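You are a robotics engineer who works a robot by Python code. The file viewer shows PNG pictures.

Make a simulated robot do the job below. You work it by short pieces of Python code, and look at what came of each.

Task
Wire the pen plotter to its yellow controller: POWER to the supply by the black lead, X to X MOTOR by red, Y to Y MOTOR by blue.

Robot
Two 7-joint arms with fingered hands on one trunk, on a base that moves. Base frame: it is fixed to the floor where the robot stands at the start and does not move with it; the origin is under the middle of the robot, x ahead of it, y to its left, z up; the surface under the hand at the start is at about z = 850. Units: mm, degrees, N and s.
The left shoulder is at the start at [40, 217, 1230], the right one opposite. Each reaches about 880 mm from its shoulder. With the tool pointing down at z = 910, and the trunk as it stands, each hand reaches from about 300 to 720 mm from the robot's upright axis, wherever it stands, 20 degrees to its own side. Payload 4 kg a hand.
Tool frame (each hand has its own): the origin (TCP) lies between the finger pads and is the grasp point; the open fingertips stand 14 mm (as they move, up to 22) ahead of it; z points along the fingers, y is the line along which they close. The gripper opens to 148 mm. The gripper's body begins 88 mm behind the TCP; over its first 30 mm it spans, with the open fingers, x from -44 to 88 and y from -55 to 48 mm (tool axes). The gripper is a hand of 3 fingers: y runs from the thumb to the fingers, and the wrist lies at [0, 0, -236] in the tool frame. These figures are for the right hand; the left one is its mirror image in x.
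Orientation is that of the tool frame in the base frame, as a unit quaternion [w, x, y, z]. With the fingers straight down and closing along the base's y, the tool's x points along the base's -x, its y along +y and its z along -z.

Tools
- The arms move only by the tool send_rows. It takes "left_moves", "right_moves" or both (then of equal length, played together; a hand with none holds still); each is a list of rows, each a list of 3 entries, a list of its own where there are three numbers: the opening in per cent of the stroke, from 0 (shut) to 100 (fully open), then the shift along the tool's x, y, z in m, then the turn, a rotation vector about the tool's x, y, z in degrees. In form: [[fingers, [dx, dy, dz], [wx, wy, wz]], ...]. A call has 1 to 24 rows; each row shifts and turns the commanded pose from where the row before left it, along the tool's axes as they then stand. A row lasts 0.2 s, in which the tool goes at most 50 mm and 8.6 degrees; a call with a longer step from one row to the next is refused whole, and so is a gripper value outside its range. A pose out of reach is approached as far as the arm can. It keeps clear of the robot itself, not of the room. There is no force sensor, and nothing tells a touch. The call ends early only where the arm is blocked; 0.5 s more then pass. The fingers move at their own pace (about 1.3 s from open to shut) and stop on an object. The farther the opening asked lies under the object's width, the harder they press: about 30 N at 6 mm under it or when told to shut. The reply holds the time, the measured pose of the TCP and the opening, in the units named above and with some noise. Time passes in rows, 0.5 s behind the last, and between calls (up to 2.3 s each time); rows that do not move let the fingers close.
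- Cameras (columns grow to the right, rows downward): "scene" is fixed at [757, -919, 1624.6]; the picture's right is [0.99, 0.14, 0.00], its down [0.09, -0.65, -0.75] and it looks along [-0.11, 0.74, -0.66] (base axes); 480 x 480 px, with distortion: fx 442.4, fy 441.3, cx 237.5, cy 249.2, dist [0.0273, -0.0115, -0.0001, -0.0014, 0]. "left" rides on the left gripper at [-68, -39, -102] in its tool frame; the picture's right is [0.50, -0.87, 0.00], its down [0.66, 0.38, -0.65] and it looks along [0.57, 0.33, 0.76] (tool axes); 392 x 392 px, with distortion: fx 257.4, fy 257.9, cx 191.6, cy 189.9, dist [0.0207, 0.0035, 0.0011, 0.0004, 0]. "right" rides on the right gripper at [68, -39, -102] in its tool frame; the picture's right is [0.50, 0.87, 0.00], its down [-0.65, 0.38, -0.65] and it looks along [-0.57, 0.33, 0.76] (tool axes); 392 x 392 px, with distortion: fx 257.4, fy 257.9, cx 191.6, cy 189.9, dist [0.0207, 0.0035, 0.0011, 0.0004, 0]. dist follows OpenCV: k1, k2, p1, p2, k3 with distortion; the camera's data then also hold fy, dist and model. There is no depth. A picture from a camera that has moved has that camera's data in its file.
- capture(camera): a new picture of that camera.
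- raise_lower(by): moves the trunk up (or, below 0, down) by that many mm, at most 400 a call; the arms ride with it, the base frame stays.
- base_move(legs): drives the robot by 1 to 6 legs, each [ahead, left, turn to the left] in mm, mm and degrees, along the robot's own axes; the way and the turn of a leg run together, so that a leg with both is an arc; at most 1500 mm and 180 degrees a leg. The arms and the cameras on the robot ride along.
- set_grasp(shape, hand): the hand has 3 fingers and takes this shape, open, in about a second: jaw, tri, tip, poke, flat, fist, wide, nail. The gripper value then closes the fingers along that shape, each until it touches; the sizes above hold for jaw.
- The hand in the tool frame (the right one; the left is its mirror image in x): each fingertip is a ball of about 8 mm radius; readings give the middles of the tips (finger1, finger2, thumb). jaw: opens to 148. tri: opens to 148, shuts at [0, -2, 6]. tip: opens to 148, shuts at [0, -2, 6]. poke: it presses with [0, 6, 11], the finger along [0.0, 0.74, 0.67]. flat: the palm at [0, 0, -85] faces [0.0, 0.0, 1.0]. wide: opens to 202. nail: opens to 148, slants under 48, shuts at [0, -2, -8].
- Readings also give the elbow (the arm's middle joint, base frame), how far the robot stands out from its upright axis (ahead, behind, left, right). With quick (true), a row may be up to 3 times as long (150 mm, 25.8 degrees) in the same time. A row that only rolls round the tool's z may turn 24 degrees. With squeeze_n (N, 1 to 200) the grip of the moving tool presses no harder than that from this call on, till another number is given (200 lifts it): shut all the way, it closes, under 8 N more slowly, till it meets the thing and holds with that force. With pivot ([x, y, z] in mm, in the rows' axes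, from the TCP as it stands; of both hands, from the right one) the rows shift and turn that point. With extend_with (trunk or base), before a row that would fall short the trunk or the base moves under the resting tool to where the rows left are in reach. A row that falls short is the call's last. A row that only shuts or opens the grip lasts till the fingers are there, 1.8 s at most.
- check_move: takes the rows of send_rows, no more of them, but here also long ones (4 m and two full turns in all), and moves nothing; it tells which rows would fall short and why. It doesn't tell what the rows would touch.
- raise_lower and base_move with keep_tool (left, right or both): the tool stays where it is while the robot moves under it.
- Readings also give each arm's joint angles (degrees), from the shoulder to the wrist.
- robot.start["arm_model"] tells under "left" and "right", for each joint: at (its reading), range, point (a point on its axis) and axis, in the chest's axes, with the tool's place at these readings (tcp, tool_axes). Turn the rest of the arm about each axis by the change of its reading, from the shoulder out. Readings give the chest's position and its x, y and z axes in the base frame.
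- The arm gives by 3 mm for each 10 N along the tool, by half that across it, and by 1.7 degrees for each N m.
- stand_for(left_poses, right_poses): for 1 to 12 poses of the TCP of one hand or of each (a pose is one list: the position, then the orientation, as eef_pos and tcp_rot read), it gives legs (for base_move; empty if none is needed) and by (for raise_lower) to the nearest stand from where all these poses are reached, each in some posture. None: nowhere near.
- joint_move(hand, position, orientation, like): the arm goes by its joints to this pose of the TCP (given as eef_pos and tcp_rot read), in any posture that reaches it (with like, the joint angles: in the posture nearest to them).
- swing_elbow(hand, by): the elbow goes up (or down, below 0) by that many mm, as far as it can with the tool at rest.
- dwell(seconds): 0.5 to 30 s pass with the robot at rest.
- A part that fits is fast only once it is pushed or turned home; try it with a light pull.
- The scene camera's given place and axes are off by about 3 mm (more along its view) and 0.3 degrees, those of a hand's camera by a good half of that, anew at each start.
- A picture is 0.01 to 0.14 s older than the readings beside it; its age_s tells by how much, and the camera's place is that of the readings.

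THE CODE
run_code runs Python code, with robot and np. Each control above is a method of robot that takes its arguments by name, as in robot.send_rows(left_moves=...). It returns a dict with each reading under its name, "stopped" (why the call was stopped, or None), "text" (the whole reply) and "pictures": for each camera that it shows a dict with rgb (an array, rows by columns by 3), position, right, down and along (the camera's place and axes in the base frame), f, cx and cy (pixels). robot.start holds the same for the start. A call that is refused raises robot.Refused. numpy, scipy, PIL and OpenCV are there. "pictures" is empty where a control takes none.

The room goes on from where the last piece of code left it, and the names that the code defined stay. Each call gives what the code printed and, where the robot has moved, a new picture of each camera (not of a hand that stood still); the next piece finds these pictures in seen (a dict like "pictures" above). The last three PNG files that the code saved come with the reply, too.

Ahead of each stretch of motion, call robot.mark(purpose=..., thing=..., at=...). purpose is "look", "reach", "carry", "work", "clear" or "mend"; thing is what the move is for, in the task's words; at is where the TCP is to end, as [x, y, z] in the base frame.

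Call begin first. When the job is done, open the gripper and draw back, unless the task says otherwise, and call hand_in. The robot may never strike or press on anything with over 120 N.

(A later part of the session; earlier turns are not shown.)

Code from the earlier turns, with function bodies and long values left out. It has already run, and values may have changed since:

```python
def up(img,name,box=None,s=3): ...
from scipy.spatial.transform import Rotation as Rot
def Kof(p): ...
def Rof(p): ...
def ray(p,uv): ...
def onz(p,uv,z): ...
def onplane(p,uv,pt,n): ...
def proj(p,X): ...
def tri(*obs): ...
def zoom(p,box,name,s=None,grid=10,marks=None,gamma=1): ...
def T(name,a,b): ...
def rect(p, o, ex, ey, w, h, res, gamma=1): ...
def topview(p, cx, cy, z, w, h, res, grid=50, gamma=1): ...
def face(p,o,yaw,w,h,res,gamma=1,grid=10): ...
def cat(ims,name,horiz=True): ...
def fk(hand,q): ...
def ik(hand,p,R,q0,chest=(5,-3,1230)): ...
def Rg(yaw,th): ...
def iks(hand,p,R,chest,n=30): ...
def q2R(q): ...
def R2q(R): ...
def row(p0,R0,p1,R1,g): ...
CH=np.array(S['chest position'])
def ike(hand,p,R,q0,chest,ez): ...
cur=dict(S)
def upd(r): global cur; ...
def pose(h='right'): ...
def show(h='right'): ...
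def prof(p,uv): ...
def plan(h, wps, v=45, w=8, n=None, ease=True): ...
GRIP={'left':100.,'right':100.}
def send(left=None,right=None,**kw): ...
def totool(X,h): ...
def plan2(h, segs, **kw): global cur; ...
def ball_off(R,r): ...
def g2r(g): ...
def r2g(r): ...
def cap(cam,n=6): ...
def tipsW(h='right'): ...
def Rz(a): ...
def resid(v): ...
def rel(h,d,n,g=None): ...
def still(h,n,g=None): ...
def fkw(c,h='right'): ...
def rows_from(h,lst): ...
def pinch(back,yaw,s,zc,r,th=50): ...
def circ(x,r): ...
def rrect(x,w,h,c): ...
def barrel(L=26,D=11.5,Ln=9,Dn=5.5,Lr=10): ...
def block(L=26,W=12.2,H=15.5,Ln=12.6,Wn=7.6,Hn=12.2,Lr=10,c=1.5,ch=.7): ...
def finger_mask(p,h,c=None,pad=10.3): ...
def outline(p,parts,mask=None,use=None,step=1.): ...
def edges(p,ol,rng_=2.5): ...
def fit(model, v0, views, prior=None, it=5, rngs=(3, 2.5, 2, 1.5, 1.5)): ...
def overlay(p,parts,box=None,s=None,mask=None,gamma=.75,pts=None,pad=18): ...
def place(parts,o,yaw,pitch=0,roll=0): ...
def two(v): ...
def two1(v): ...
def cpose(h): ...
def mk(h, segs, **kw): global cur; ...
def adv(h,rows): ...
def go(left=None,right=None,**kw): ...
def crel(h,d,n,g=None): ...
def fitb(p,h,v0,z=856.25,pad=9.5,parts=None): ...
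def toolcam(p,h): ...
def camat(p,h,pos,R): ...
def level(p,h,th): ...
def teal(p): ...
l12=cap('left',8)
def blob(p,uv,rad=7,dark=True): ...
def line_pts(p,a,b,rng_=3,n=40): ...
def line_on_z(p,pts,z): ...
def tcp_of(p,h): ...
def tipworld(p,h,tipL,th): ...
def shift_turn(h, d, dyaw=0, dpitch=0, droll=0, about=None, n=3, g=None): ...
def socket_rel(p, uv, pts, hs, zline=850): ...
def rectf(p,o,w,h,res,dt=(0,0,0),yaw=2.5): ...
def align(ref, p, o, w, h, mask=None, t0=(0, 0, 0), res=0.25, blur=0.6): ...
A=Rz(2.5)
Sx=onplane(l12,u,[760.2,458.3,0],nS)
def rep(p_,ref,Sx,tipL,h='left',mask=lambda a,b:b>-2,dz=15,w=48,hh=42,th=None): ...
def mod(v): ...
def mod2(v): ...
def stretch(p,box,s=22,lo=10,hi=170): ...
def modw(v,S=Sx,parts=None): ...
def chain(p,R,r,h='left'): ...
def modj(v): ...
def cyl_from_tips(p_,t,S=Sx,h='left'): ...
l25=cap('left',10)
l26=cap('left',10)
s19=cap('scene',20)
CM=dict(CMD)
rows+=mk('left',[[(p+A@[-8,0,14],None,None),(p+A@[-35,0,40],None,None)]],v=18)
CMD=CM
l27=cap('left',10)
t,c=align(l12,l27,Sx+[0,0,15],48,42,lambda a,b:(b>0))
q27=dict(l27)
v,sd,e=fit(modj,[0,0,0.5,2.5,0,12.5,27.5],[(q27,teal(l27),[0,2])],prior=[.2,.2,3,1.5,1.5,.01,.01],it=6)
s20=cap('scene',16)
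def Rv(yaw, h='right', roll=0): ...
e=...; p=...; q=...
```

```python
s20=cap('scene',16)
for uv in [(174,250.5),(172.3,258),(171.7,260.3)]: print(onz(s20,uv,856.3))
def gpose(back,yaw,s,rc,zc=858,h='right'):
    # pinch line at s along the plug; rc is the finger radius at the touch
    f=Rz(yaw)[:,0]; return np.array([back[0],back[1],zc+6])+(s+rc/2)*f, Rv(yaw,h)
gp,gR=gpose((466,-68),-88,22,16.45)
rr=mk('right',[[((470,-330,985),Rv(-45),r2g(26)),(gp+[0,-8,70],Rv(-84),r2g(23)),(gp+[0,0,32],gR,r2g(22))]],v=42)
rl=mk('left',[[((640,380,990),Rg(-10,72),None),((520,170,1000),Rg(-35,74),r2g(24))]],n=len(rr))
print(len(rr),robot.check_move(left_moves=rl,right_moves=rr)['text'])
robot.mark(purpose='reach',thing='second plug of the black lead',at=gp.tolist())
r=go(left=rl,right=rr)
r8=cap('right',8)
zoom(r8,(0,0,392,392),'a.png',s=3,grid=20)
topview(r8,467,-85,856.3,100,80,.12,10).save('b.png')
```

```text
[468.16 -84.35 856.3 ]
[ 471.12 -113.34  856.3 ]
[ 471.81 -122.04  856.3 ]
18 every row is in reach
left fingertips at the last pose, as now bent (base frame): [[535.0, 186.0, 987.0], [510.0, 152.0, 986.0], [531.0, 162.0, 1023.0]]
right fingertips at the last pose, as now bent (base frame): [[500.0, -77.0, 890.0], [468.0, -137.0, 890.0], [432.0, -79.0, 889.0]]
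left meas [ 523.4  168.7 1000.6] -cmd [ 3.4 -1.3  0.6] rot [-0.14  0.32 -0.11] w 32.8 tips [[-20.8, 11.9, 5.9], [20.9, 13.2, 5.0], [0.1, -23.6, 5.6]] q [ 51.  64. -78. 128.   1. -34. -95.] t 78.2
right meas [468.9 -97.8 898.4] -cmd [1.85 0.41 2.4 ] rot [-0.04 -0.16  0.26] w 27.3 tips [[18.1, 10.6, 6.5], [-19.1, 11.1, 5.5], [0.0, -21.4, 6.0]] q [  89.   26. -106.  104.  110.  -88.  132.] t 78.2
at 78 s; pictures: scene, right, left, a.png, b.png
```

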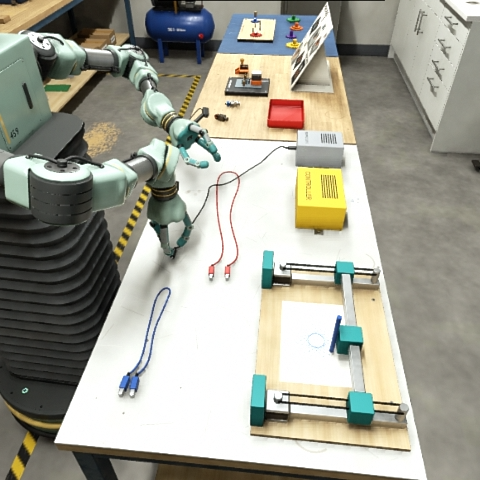

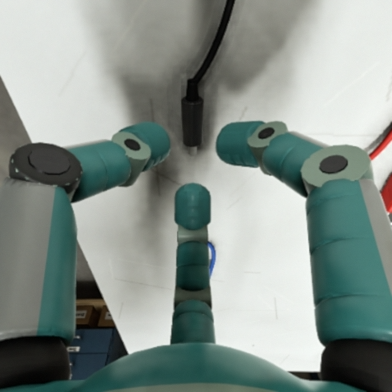

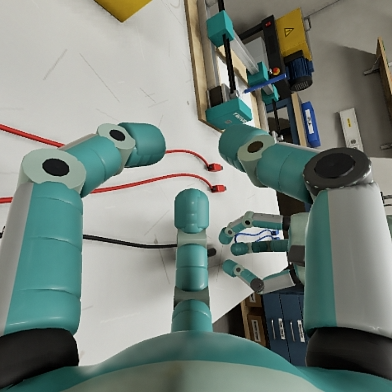

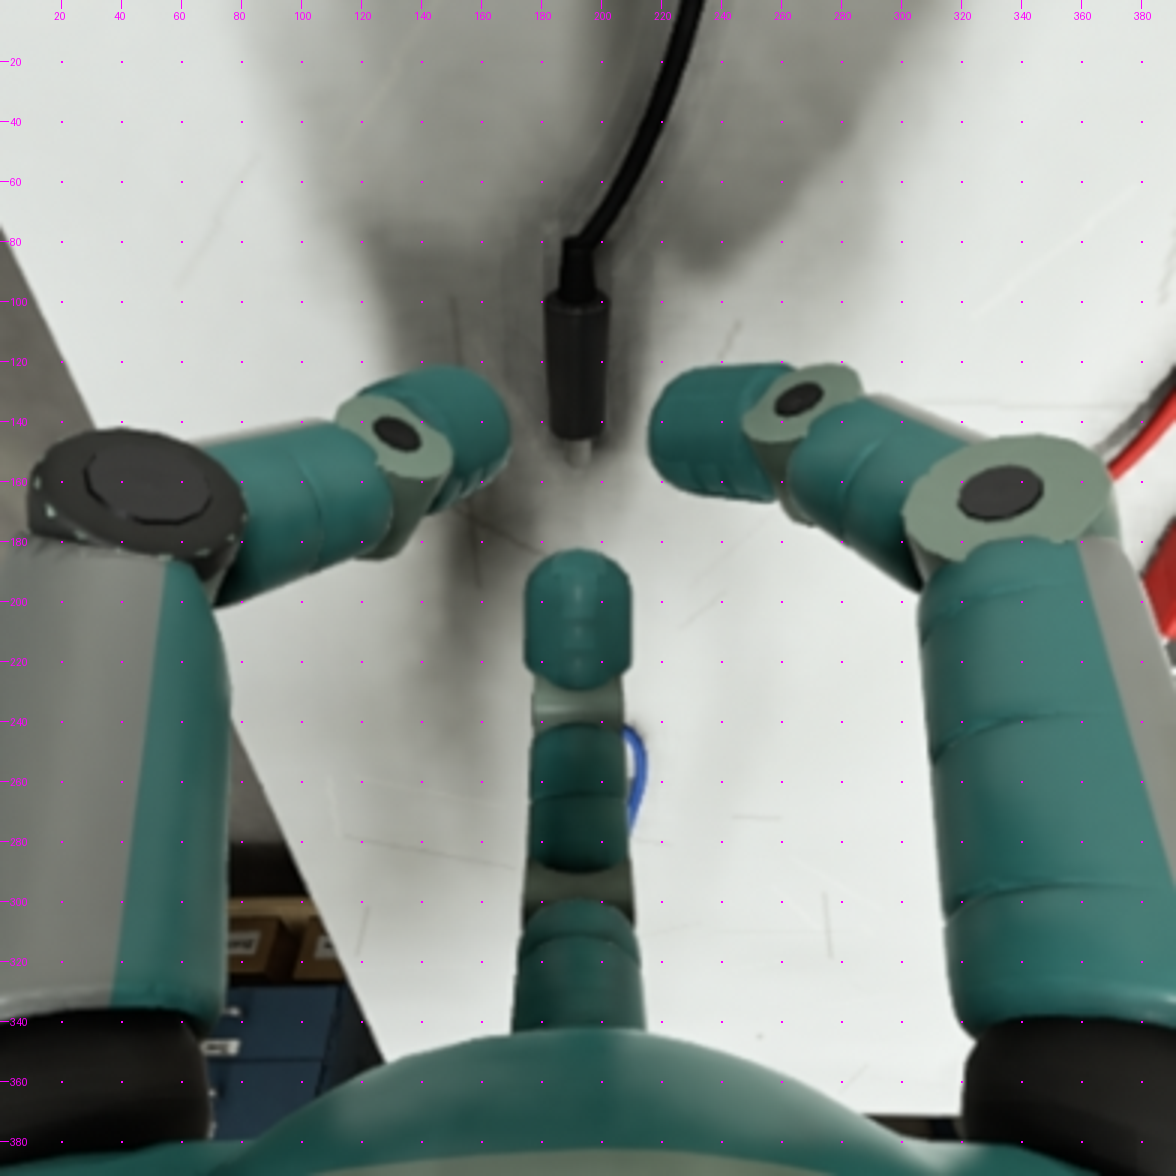

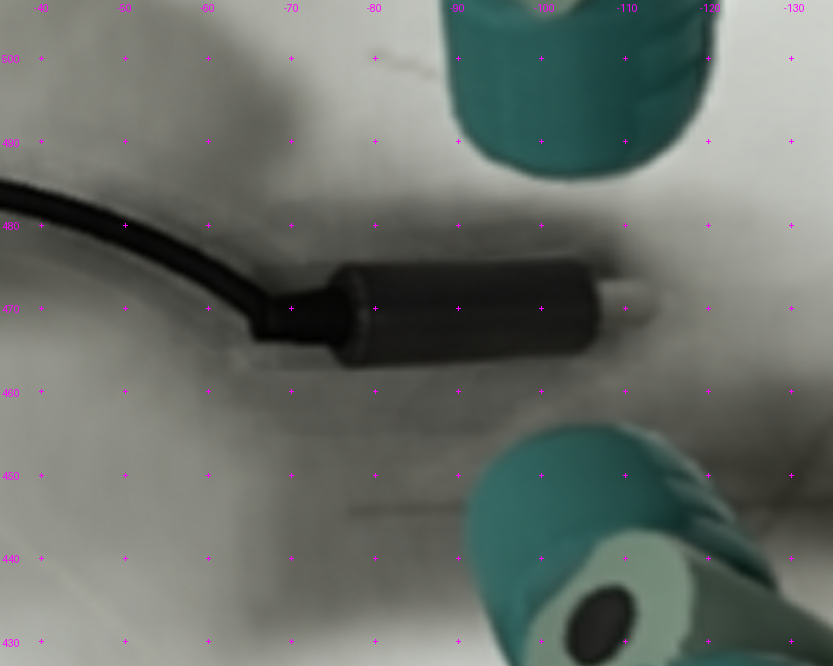

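```python
BARREL=barrel(27.3,12.5,9,5.3)
v,sd,e=fit(lambda v:place(BARREL,[v[0],v[1],856.25],v[2]),[469.2,-76.5,-88],[(r8,teal(r8),None)]); print(v,sd,e)
tp,_=tcp_of(r8,'right'); bias=(tp+pose('right')[0])/2-CMD['right'][0]; print(tp,bias)
gp,gR=gpose(v[:2],v[2],22,16.45); print(gp)
r=go(right=mk('right',[[(gp-bias+[0,0,12],gR,None),(gp-bias+[0,0,-.3],gR,r2g(21))]],v=10)+still('right',1,g=r2g(21)))
r9=cap('right',8); print(tipsW('right'),tcp_of(r9,'right')[0])
v9,sd,e=fit(lambda v:place(BARREL,[v[0],v[1],856.25],v[2]),v,[(r9,teal(r9),None)]); print(v9,sd,e)
overlay(r9,place(BARREL,[v9[0],v9[1],856.25],v9[2]),pad=50).save('a.png')
```

```text
[468.93 -75.85 -87.37] [0.04 0.11 0.21] (157, 0.31864476531094194)
[469.59 -97.83 898.53] [2.19 0.39 2.47]
[ 470.31 -106.04  864.  ]
right meas [ 467.  -105.9  864.6] -cmd [-1.13  0.53  3.37] rot [ 0.06 -0.1   0.05] w 27.4 tips [[18.1, 10.6, 6.5], [-19.1, 11.1, 5.5], [-0.3, -21.2, 6.3]] q [  83.   27. -105.  102.  106.  -88.  130.] t 79.6
[[ 484.74  -94.68  858.14]
 [ 468.1  -127.96  859.08]
 [ 448.04  -96.43  858.28]] [ 466.44 -105.48  864.84]
[467.42 -74.83 -87.26] [0.04 0.09 0.14] (188, 0.29652855319381327)
at 80 s; pictures: scene, right, a.png
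```

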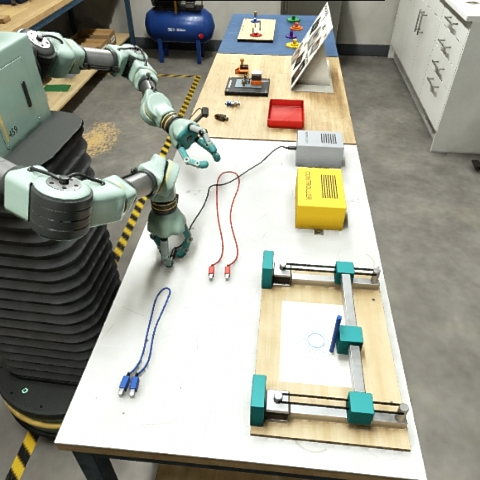

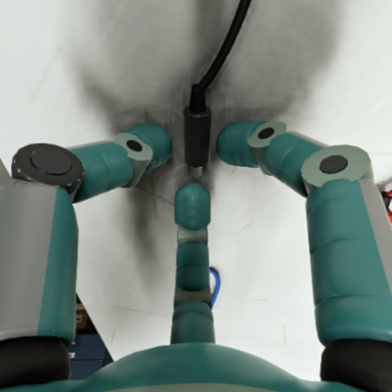

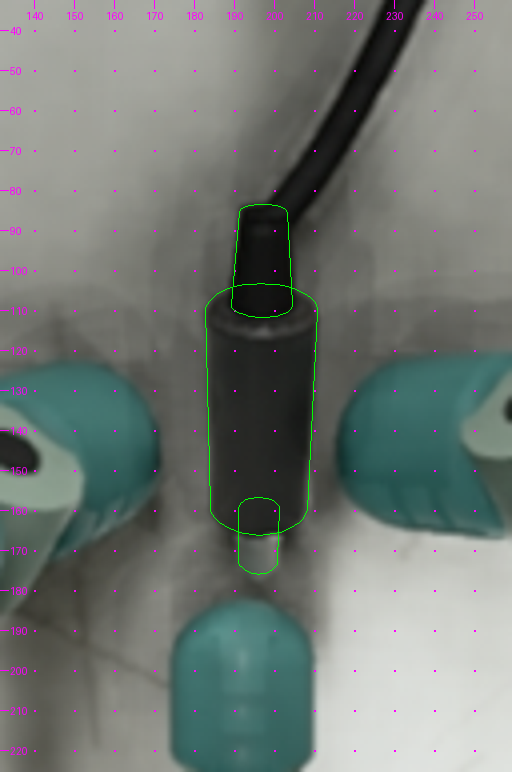

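```python
r=go(right=crel('right',[1.5,0,0],1)+still('right',4,g=r2g(13)),squeeze_n=5)
r10=cap('right',6); print(tipsW('right'))
robot.mark(purpose='carry',thing='second plug of the black lead, to the left hand',at=[545,-45,945])
r=go(right=crel('right',[0,0,20],3))
r11=cap('right',6)
cat([zoom(r10,(140,60,250,220),'t.jpg',s=6,grid=20,gamma=.6),zoom(r11,(140,60,250,220),'t.jpg',s=6,grid=20,gamma=.6)],'a.png')
```

```text
right meas [ 468.4 -104.   864. ] -cmd [-1.23  2.43  2.77] rot [0.35 0.08 0.05] w 15.8 tips [[11.8, 7.0, 4.8], [-11.3, 5.8, 4.9], [0.4, -13.3, 4.5]] q [  83.   27. -105.  102.  106.  -87.  130.] t 81.1
[[ 480.03  -96.7   859.23]
 [ 468.36 -116.67  859.02]
 [ 456.76  -97.51  859.56]]
right meas [ 468.6 -107.4  880.1] -cmd [-1.03 -0.97 -1.13] rot [-0.   -0.    0.15] w 12.2 tips [[8.9, 5.1, 3.8], [-8.6, 4.9, 4.2], [0.0, -11.7, 5.2]] q [  85.   28. -105.  103.  107.  -88.  131.] t 82.3
at 82 s; pictures: scene, right, a.png
```

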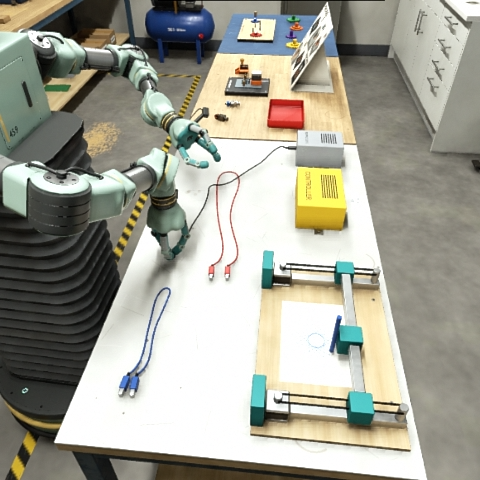

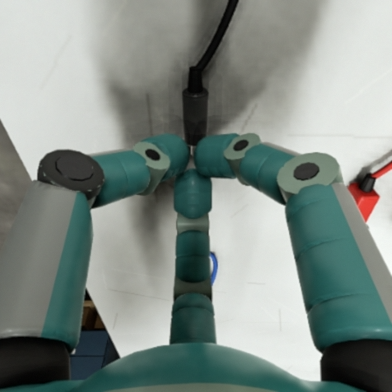

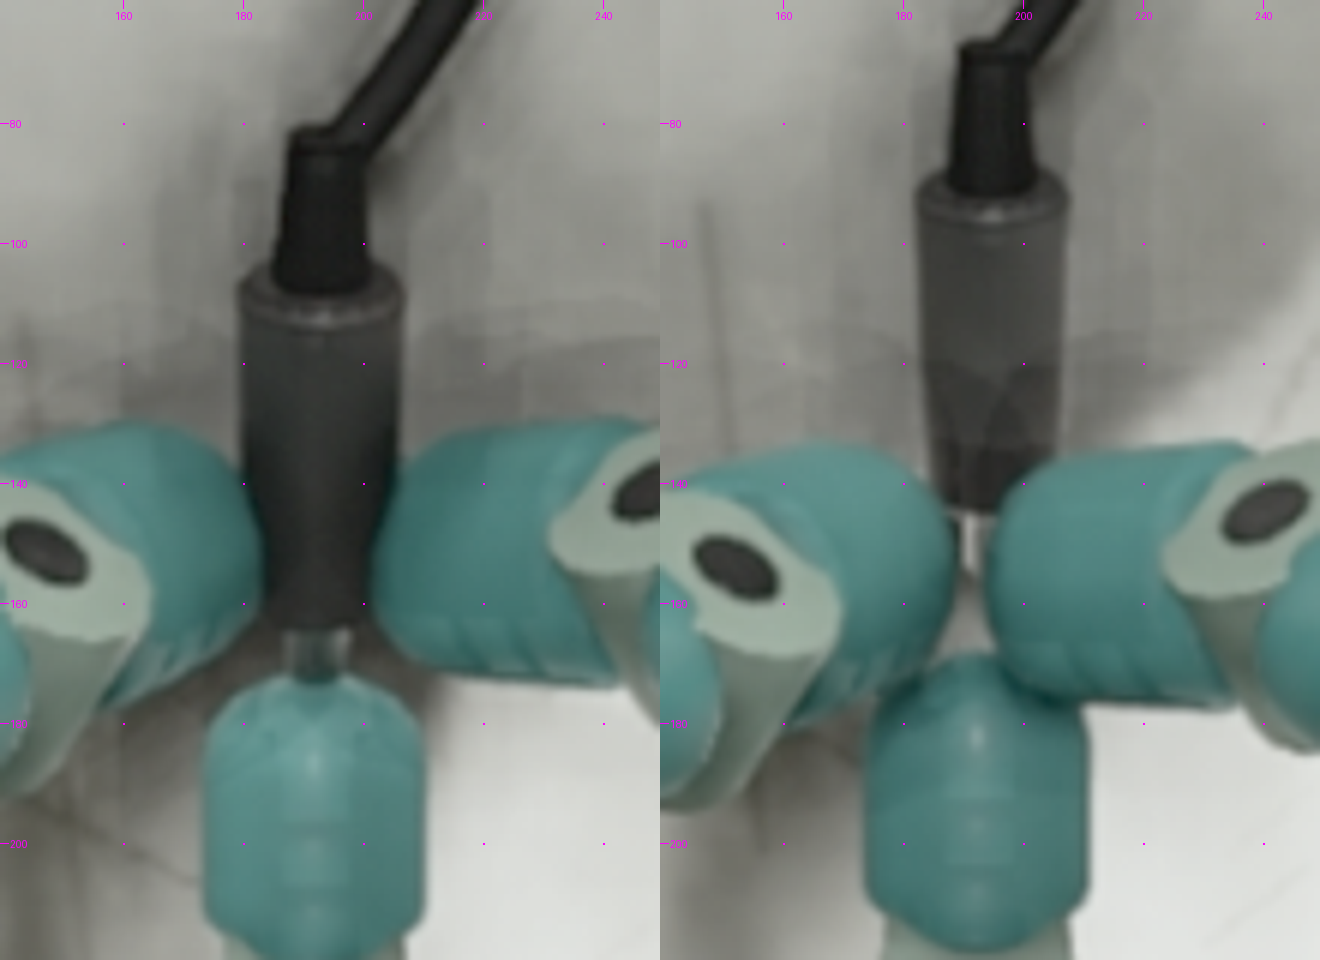

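```python
robot.mark(purpose='mend',thing='second plug of the black lead',at=gp.tolist())
r=upd(robot.set_grasp(shape='nail',hand='right')); GRIP['right']=100.; show()
r=go(right=still('right',1,g=17),squeeze_n=200)
print(tipsW('right'))
r12=cap('right',8); s21=cap('scene',12)
zoom(r12,(70,50,320,280),'a.png',s=4,grid=20,gamma=.7)
zoom(s21,(140,215,205,280),'b.png',s=14,gamma=.7)
```

```text
right [ 468.7 -107.3  880.2] q [85.4, 27.7, -105.0, 103.3, 107.4, -88.4, 130.6] w 138.6 tips [[67.2, 39.4, 8.4], [-68.3, 40.6, 7.0], [0.2, -79.4, 7.1]] elbow [375.9, -363.6, 1200.0] base [0.8, -0.5, 0.1] t 83.2
right meas [ 468.7 -107.3  880.2] -cmd [-0.93 -0.87 -1.03] rot [-0.   -0.    0.15] w 24.9 tips [[17.8, 10.0, -7.4], [-16.3, 10.5, -7.9], [0.6, -20.1, -7.7]] q [  85.   28. -105.  103.  107.  -88.  131.] t 86.3
[[ 485.74  -96.05  887.6 ]
 [ 470.58 -126.6   888.1 ]
 [ 451.1   -97.57  887.9 ]]
at 86 s; pictures: scene, right, a.png, b.png
```

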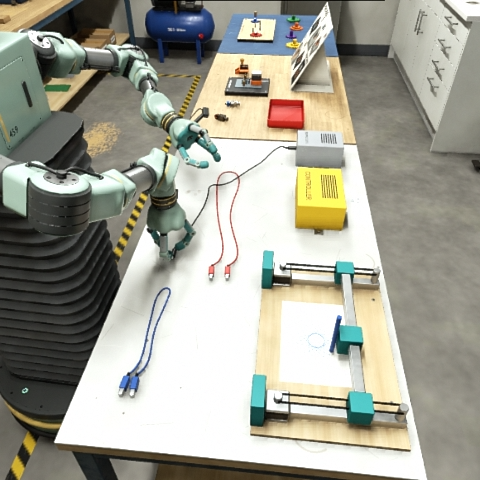

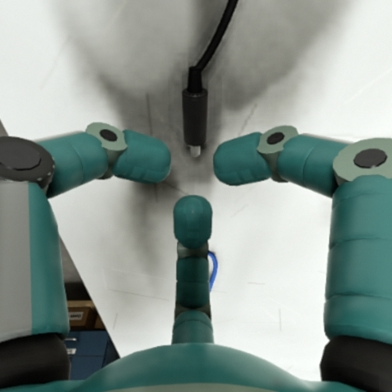

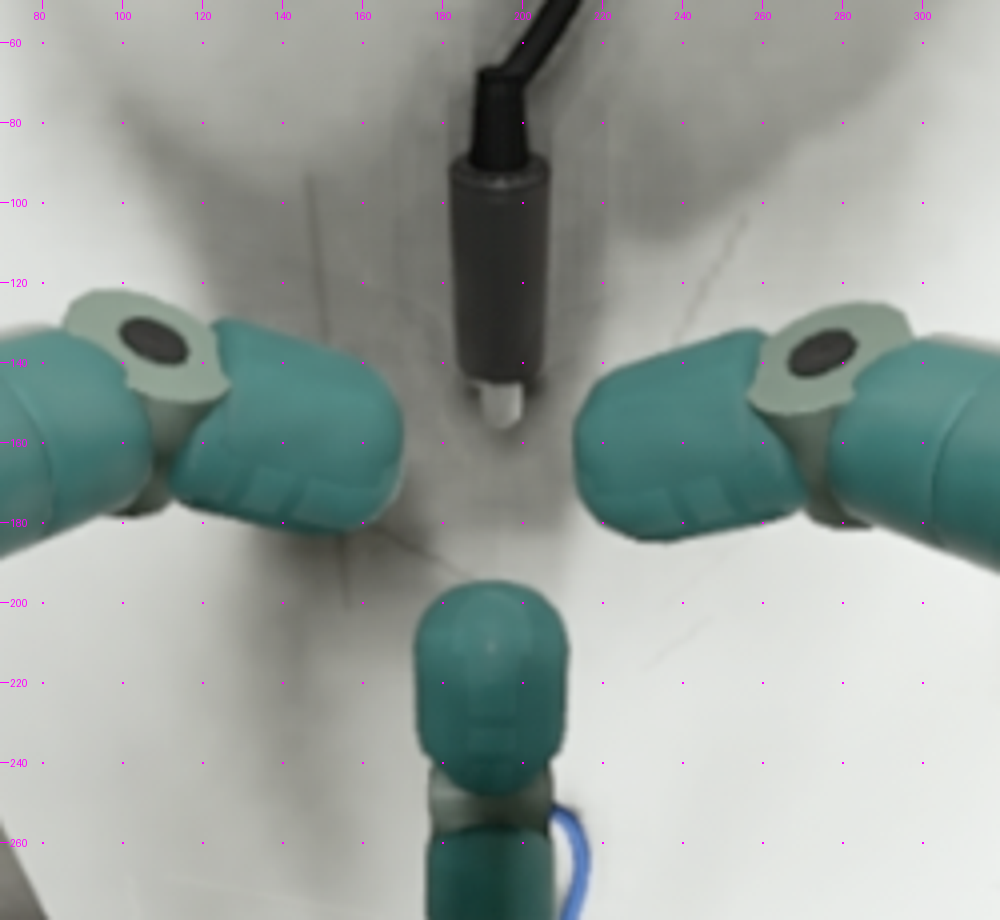

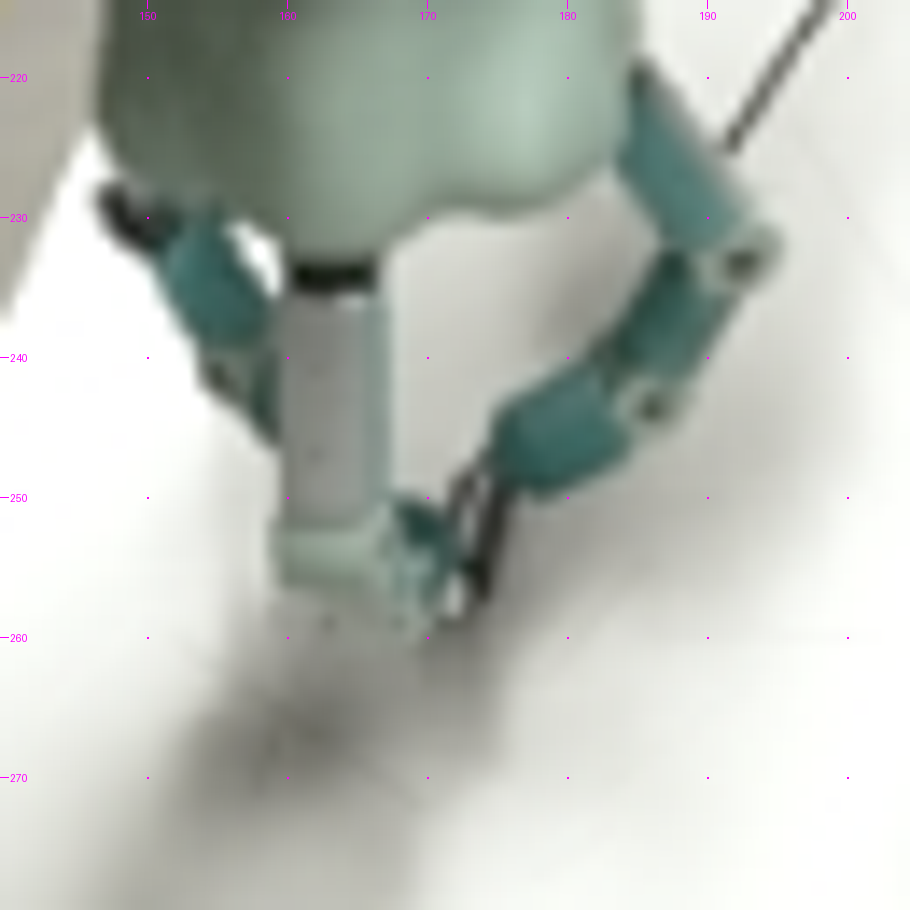

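```python
v,sd,e=fit(lambda v:place(BARREL,[v[0],v[1],856.25],v[2]),v9,[(r12,teal(r12),None)]); print(v,sd,e)
tp,_=tcp_of(r12,'right'); bias=(tp+pose('right')[0])/2-CMD['right'][0]; print(tp,bias)
gp,gR=gpose(v[:2],v[2],21,16); gp[2]=858.6-7.7; gp+=Rz(v[2])[:,1]*-0.8; print(gp)
r=go(right=mk('right',[[(gp-bias+[0,0,10],gR,None),(gp-bias,gR,None)]],v=10)+still('right',1))
r13=cap('right',8); print(tipsW('right'),tcp_of(r13,'right')[0])
cat([zoom(r12,(130,60,260,230),'t.jpg',s=5,grid=20,gamma=.6),zoom(r13,(130,60,260,230),'t.jpg',s=5,grid=20,gamma=.6)],'a.png')
```

```text
[467.72 -72.38 -86.36] [0.03 0.08 0.14] (188, 0.26500605332369087)
[ 467.93 -106.02  879.42] [-1.31 -0.23 -1.42]
[ 468.77 -101.38  850.9 ]
right meas [ 469.6 -101.   852.3] -cmd [-0.48  0.15 -0.02] rot [-0.16  0.04  0.11] w 24.9 tips [[18.0, 10.4, -7.9], [-18.3, 10.5, -8.3], [-0.1, -21.0, -8.0]] q [  82.   26. -105.  100.  104.  -87.  129.] t 87.5
[[ 486.89  -89.43  860.16]
 [ 470.93 -122.03  860.66]
 [ 450.73  -91.78  860.29]] [ 469.52 -100.65  852.29]
at 87 s; pictures: scene, right, a.png
```

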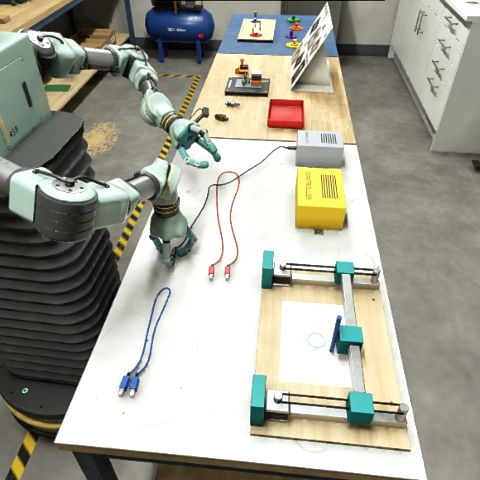

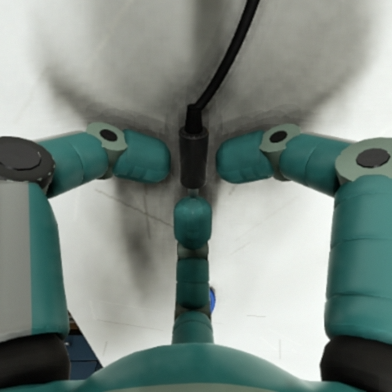

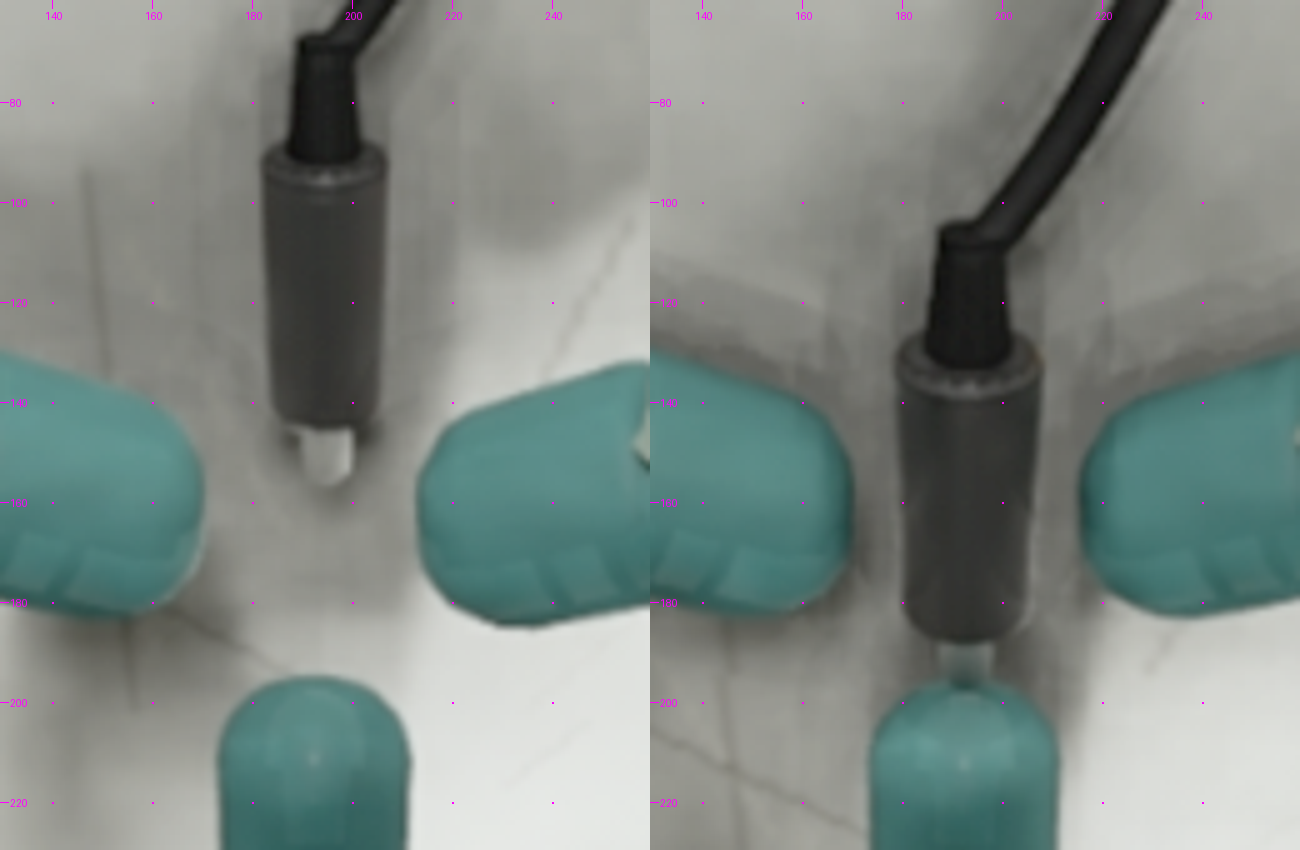

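```python
r=go(right=crel('right',[0,0,-.7],1)+still('right',1,g=0),squeeze_n=5)
r14=cap('right',6); print(tipsW('right'))
zoom(r14,(130,60,260,230),'a.png',s=6,grid=20,gamma=.6)
```

```text
right meas [ 469.9 -101.4  852.5] -cmd [-0.18 -0.25  0.88] rot [-0.   -0.    0.11] w 12.6 tips [[12.1, 7.5, -7.8], [-10.7, 7.9, -9.2], [0.8, -14.5, -7.6]] q [  82.   26. -105.  100.  104.  -87.  128.] t 89.0
[[ 481.98  -93.86  860.3 ]
 [ 472.25 -114.49  861.7 ]
 [ 457.25  -94.27  860.1 ]]
at 89 s; pictures: scene, right, a.png
```

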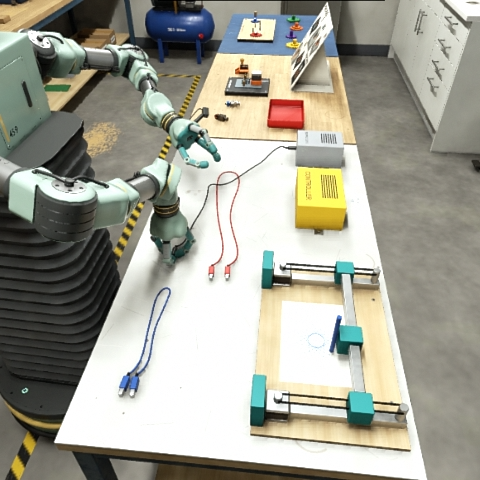

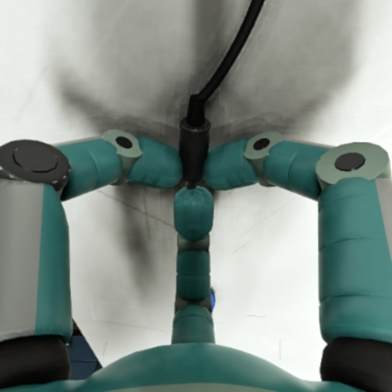

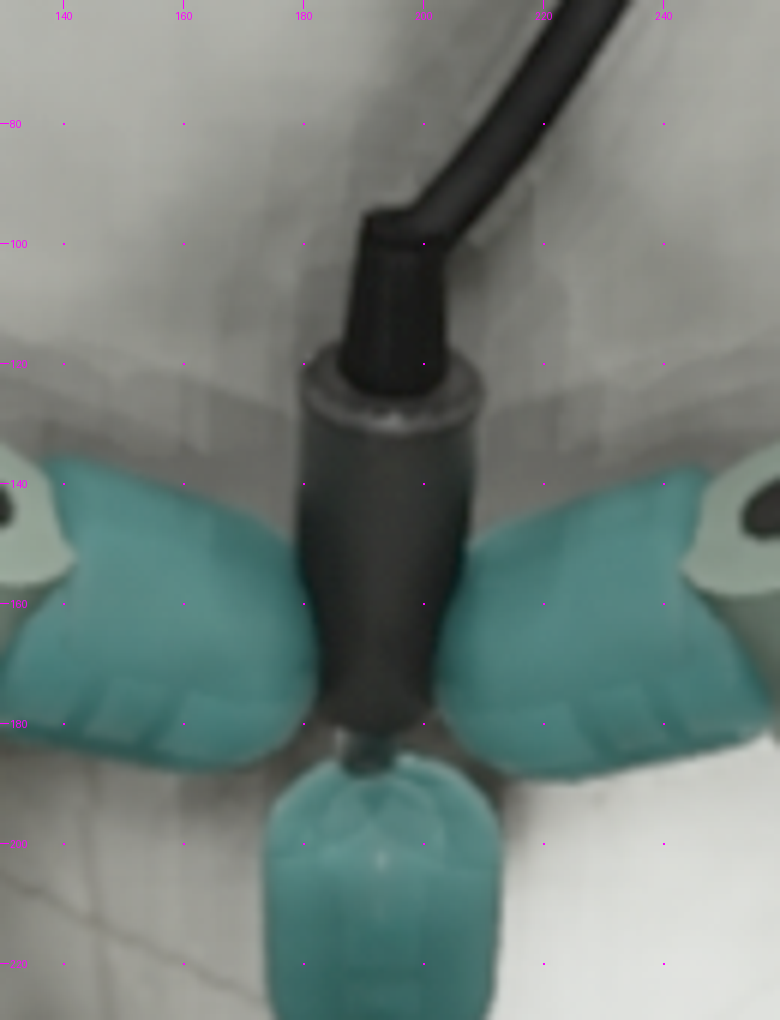

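```python
robot.mark(purpose='carry',thing='second plug of the black lead, to the left hand',at=[545,-45,945])
r=go(right=crel('right',[0,0,24],3))
r15=cap('right',6)
cat([zoom(r14,(140,60,250,220),'t.jpg',s=6,grid=20,gamma=.6),zoom(r15,(140,60,250,220),'t.jpg',s=6,grid=20,gamma=.6)],'a.png')
```

```text
right meas [ 469.2 -101.6  875. ] -cmd [-0.88 -0.45 -0.62] rot [-0.   -0.    0.11] w 12.5 tips [[12.1, 7.5, -7.8], [-11.4, 6.0, -8.9], [0.8, -14.5, -7.6]] q [  85.   27. -105.  102.  107.  -88.  129.] t 90.1
at 90 s; pictures: scene, right, a.png
```

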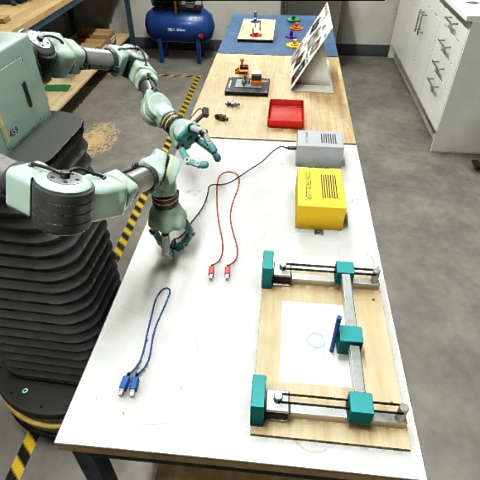

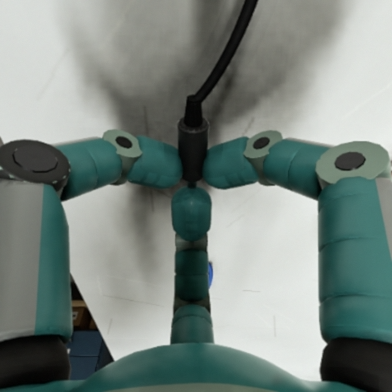

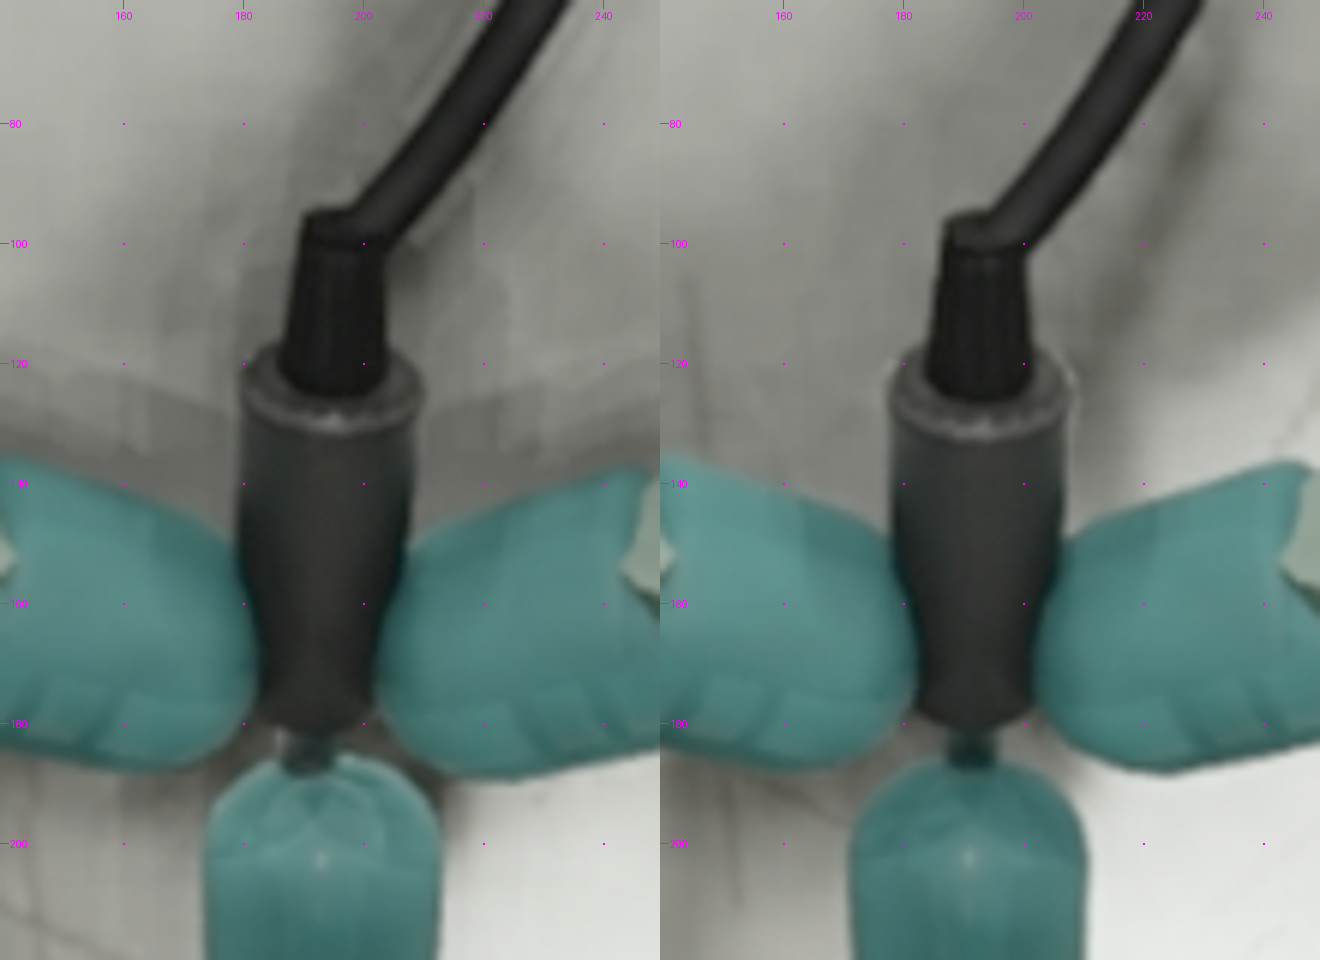

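```python
def glevel(p,h='right'): return camat(p,h,[0,0,0],Rv(0,h))
G15=glevel(r15)
for pr in ([9,9,9,9,9],[9,9,1,9,9]):
    v,sd,e=fit(lambda v:place(BARREL,v[:3],v[3],v[4]),[-32,0,5.5,0,-2],[(G15,teal(r15),None)],prior=pr); print(v,sd,e)
vg=v
phi=-50; Hp=np.array([545,-50,940.])
back=Hp+Rz(phi)@vg[:3]; axh=Rz(phi)[:,0]
RR_=Rg(phi,77); pr_=back+8*axh-6*RR_[:,2]; print(back,pr_)
rr=mk('right',[[((490,-90,920),Rv(-72),None),(Hp,Rv(phi),None)]],v=25,w=7)
rl=mk('left',[[(pr_-75*RR_[:,2]+[0,0,6],RR_,r2g(30))]],n=len(rr))
print(len(rr),robot.check_move(left_moves=rl,right_moves=rr)['text'])
r=go(left=rl,right=rr)
r16=cap('right',8); l28=cap('left',8); s22=cap('scene',8)
cat([zoom(r16,(0,0,392,392),'t.jpg',s=2,grid=0,gamma=.8),zoom(l28,(0,0,392,392),'t.jpg',s=2,grid=0,gamma=.8)],'a.png')
zoom(s22,(120,140,260,270),'b.png',s=7,gamma=.8)
```

```text
[-31.51   0.54   5.9   -1.07  -2.73] [0.28 0.04 0.67 0.26 1.19] (121, 0.4259750804293849)
[-31.47   0.54   5.83  -1.05  -2.67] [0.24 0.04 0.58 0.26 1.1 ] (122, 0.43649349457819536)
[525.18 -25.54 945.83] [526.56 -27.19 947.18]
7 every row is in reach
left fingertips at the last pose, as now bent (base frame): [[498.0, 40.0, 957.0], [465.0, 13.0, 956.0], [487.0, 20.0, 992.0]]
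right fingertips at the last pose, as now bent (base frame): [[549.0, -36.0, 948.0], [552.0, -60.0, 949.0], [530.0, -52.0, 948.0]]
left meas [480.5  30.3 968.9] -cmd [ 0.91  1.51 -1.15] rot [ 0.14 -0.01 -0.04] w 43.2 tips [[-24.8, 15.5, 5.9], [26.8, 15.0, 6.3], [0.2, -30.4, 6.1]] q [  48.   48.  -82.  126.   -6.  -33. -100.] t 92.0
right meas [544.2 -49.2 939.4] -cmd [-0.8  0.8 -0.6] rot [-0.32 -0.03  0.14] w 12.5 tips [[12.1, 7.5, -7.8], [-11.4, 6.0, -8.9], [0.8, -14.5, -7.6]] q [ 88.  16. -97.  82. 119. -99.  86.] t 92.0
at 92 s; pictures: scene, right, left, a.png, b.png
```

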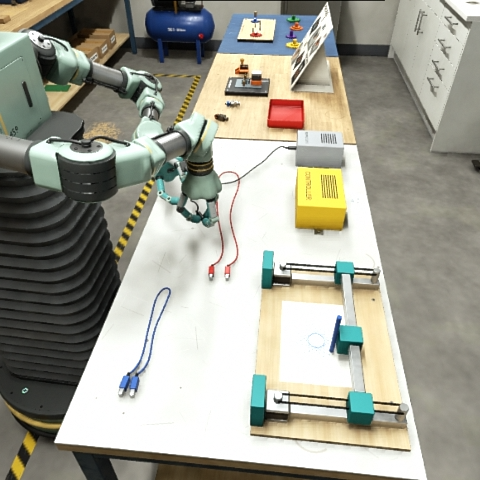

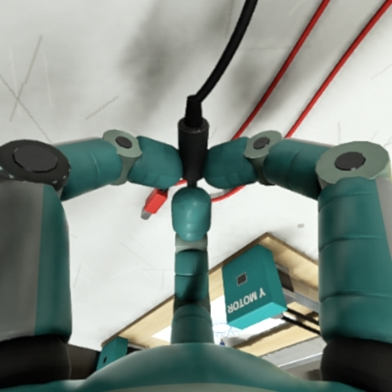

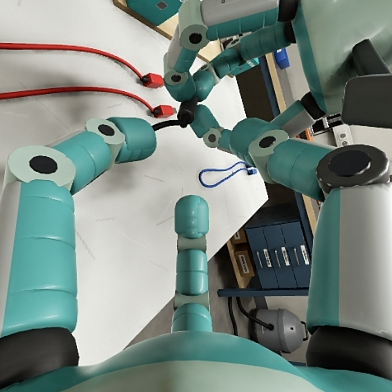

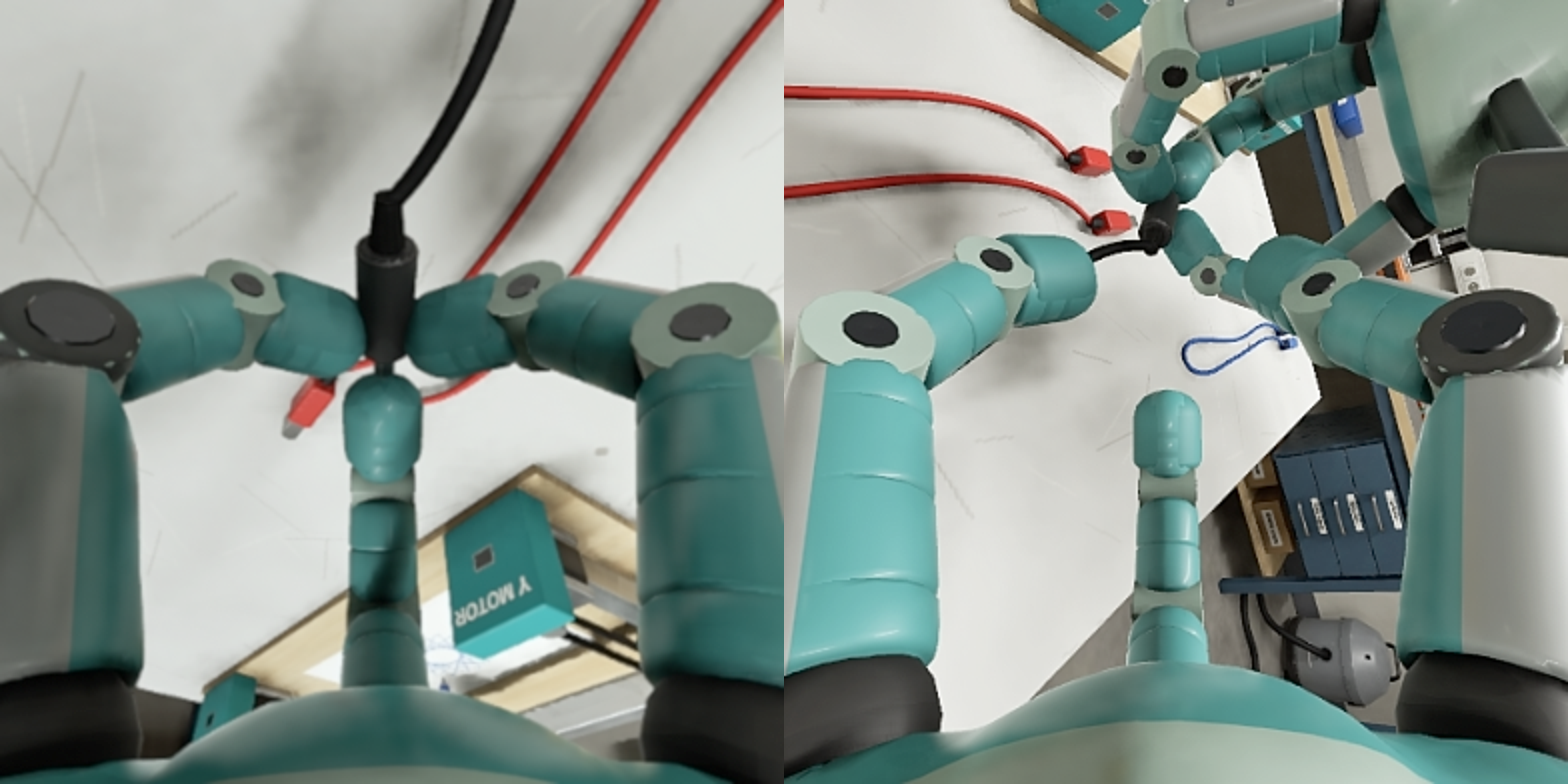

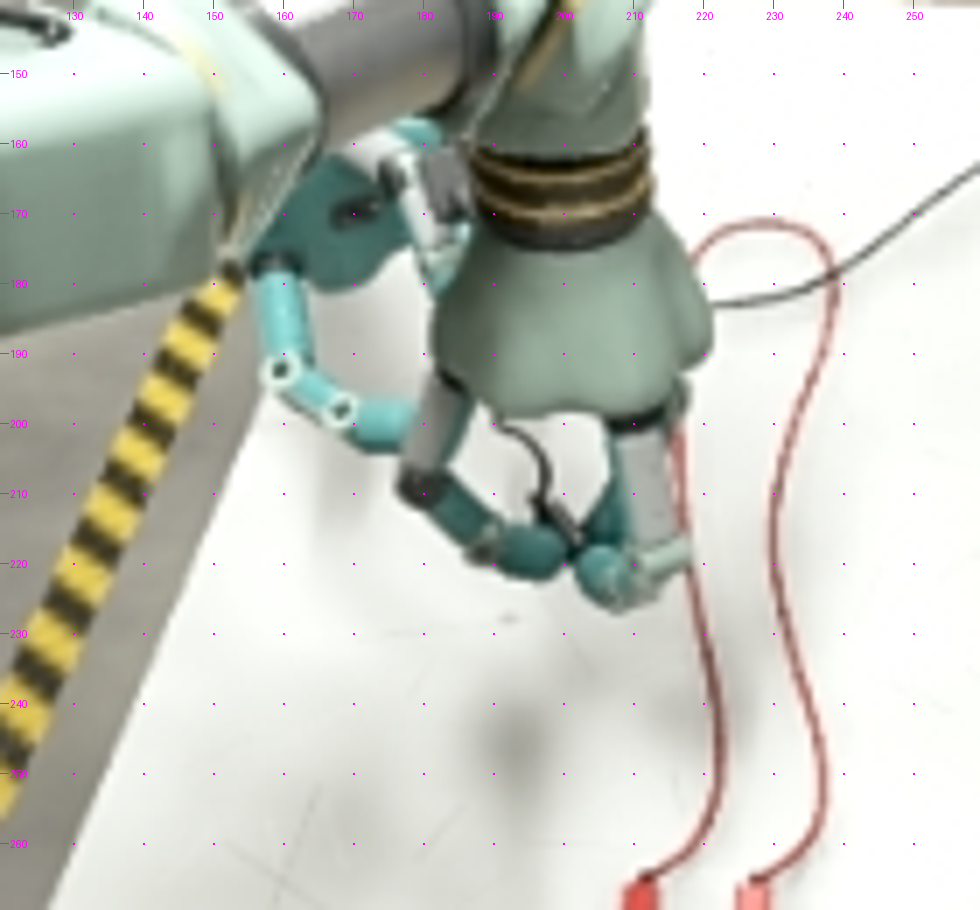

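```python
vw,sd,e=fit(lambda v:place(BARREL,v[:3],v[3],v[4]),list(pose('right')[0]+Rz(phi)@vg[:3])+[phi-1,-2.7],[(r16,teal(r16),None),(l28,teal(l28),None)],prior=[3,3,3,3,3]); print(vw,sd,e)
cat([overlay(r16,place(BARREL,vw[:3],vw[3],vw[4]),s=5),overlay(l28,place(BARREL,vw[:3],vw[3],vw[4]),s=8,pad=30)],'a.png')
def handmodel(p,R,r,h,shape='jaw'):
    # spheres: centre, radius, name
    out=[]; sx=1 if h=='right' else -1
    for nm,az in (('f1',30),('f2',150),('th',270)):
        u_=np.array([sx*np.cos(np.radians(az)),np.sin(np.radians(az)),0])
        ch=[u_*r+[0,0,6],u_*(r+13)+[0,0,-9],u_*(48+.4*(r-18))+[0,0,-37.5],u_*33+[0,0,-86]] if shape=='jaw' else [u_*r+[0,0,-8],u_*(r+18.5)+[0,0,-15],u_*(60+.4*(r-18))+[0,0,-42],u_*33+[0,0,-86]]
        for k,(a,b) in enumerate(zip(ch,ch[1:])):
            for t_ in np.linspace(0,1,6): out.append((a+(b-a)*t_,(8.8,8.8,10)[k],nm+str(k)))
        out.append((u_*33+[0,0,-106],22,'palm'))
    for z,rad in ((-125,36),(-160,33),(-195,42),(-236,62)): out.append((np.array([0,0,z]),rad,'wrist'))
    c=toolcam(l28,h); out.append((c['position']-11*c['along'],18,'cam'))
    return np.array([p+R@o[0] for o in out]),np.array([o[1] for o in out]),[o[2] for o in out]
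def gap(m1,m2):
    D=np.linalg.norm(m1[0][:,None]-m2[0][None],axis=2)-m1[1][:,None]-m2[1][None]; o={}
    for i,j in zip(*np.unravel_index(np.argsort(D,axis=None)[:400],D.shape)): o.setdefault((m1[2][i][:3],m2[2][j][:3]),round(D[i,j],1))
    return list(o.items())[:3]
Gm=handmodel(*pose('right'),14,'right','nail')
Rq=Rot.from_euler('ZY',[vw[3],-vw[4]],degrees=True).as_matrix(); axh=Rq[:,0]
RR_=Rg(vw[3],77+vw[4]+1); pr_=vw[:3]+7.5*axh-6*RR_[:,2]
for d,dz,r_ in [(60,8,30),(40,4,29),(20,2,26),(8,0,23),(0,0,21),(0,0,14)]:
    print(d,gap(handmodel(pr_-d*axh+[0,0,dz],RR_,r_,'left'),Gm))
for uv in [(203,88),(222,62),(240,28),(250,2)]:
    o_,d_=ray(r16,uv); pts=np.array([o_+d_*(z-o_[2])/d_[2] for z in (945,935,925,915)]); print(uv,((pts-vw[:3])@Rz(vw[3])).round().tolist(),proj(l28,pts).round().tolist())
```

```text
[523.91 -23.45 948.29 -50.91  -6.63] [0.07 0.08 0.14 0.18 0.51] (159, 0.4173867712281492)
60 [(('th2', 'cam'), np.float64(4.6)), (('th1', 'cam'), np.float64(5.6)), (('th0', 'cam'), np.float64(14.7))]
40 [(('th2', 'cam'), np.float64(2.0)), (('th1', 'cam'), np.float64(3.2)), (('th0', 'cam'), np.float64(26.0))]
20 [(('th2', 'cam'), np.float64(8.0)), (('th1', 'cam'), np.float64(11.9)), (('f10', 'f11'), np.float64(18.5))]
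8 [(('f10', 'f10'), np.float64(9.6)), (('f10', 'f11'), np.float64(9.6)), (('f20', 'th0'), np.float64(10.7))]
0 [(('f10', 'f10'), np.float64(3.6)), (('f20', 'th0'), np.float64(4.5)), (('f10', 'f11'), np.float64(4.9))]
0 [(('f10', 'f10'), np.float64(2.2)), (('f20', 'th0'), np.float64(3.2)), (('th0', 'f10'), np.float64(4.7))]
(203, 88) [[-12.0, 3.0, -3.0], [-8.0, 4.0, -13.0], [-5.0, 4.0, -23.0], [-1.0, 5.0, -33.0]] [[175.0, 125.0], [164.0, 126.0], [154.0, 128.0], [145.0, 129.0]]
(222, 62) [[-21.0, 10.0, -3.0], [-18.0, 11.0, -13.0], [-16.0, 12.0, -23.0], [-13.0, 13.0, -33.0]] [[166.0, 124.0], [154.0, 126.0], [143.0, 128.0], [133.0, 129.0]]
(240, 28) [[-31.0, 14.0, -3.0], [-29.0, 16.0, -13.0], [-28.0, 18.0, -23.0], [-26.0, 19.0, -33.0]] [[157.0, 127.0], [144.0, 129.0], [132.0, 131.0], [120.0, 133.0]]
(250, 2) [[-38.0, 16.0, -3.0], [-37.0, 18.0, -13.0], [-36.0, 20.0, -23.0], [-35.0, 22.0, -33.0]] [[152.0, 130.0], [138.0, 133.0], [125.0, 135.0], [112.0, 137.0]]
at 92 s; pictures: a.png
```

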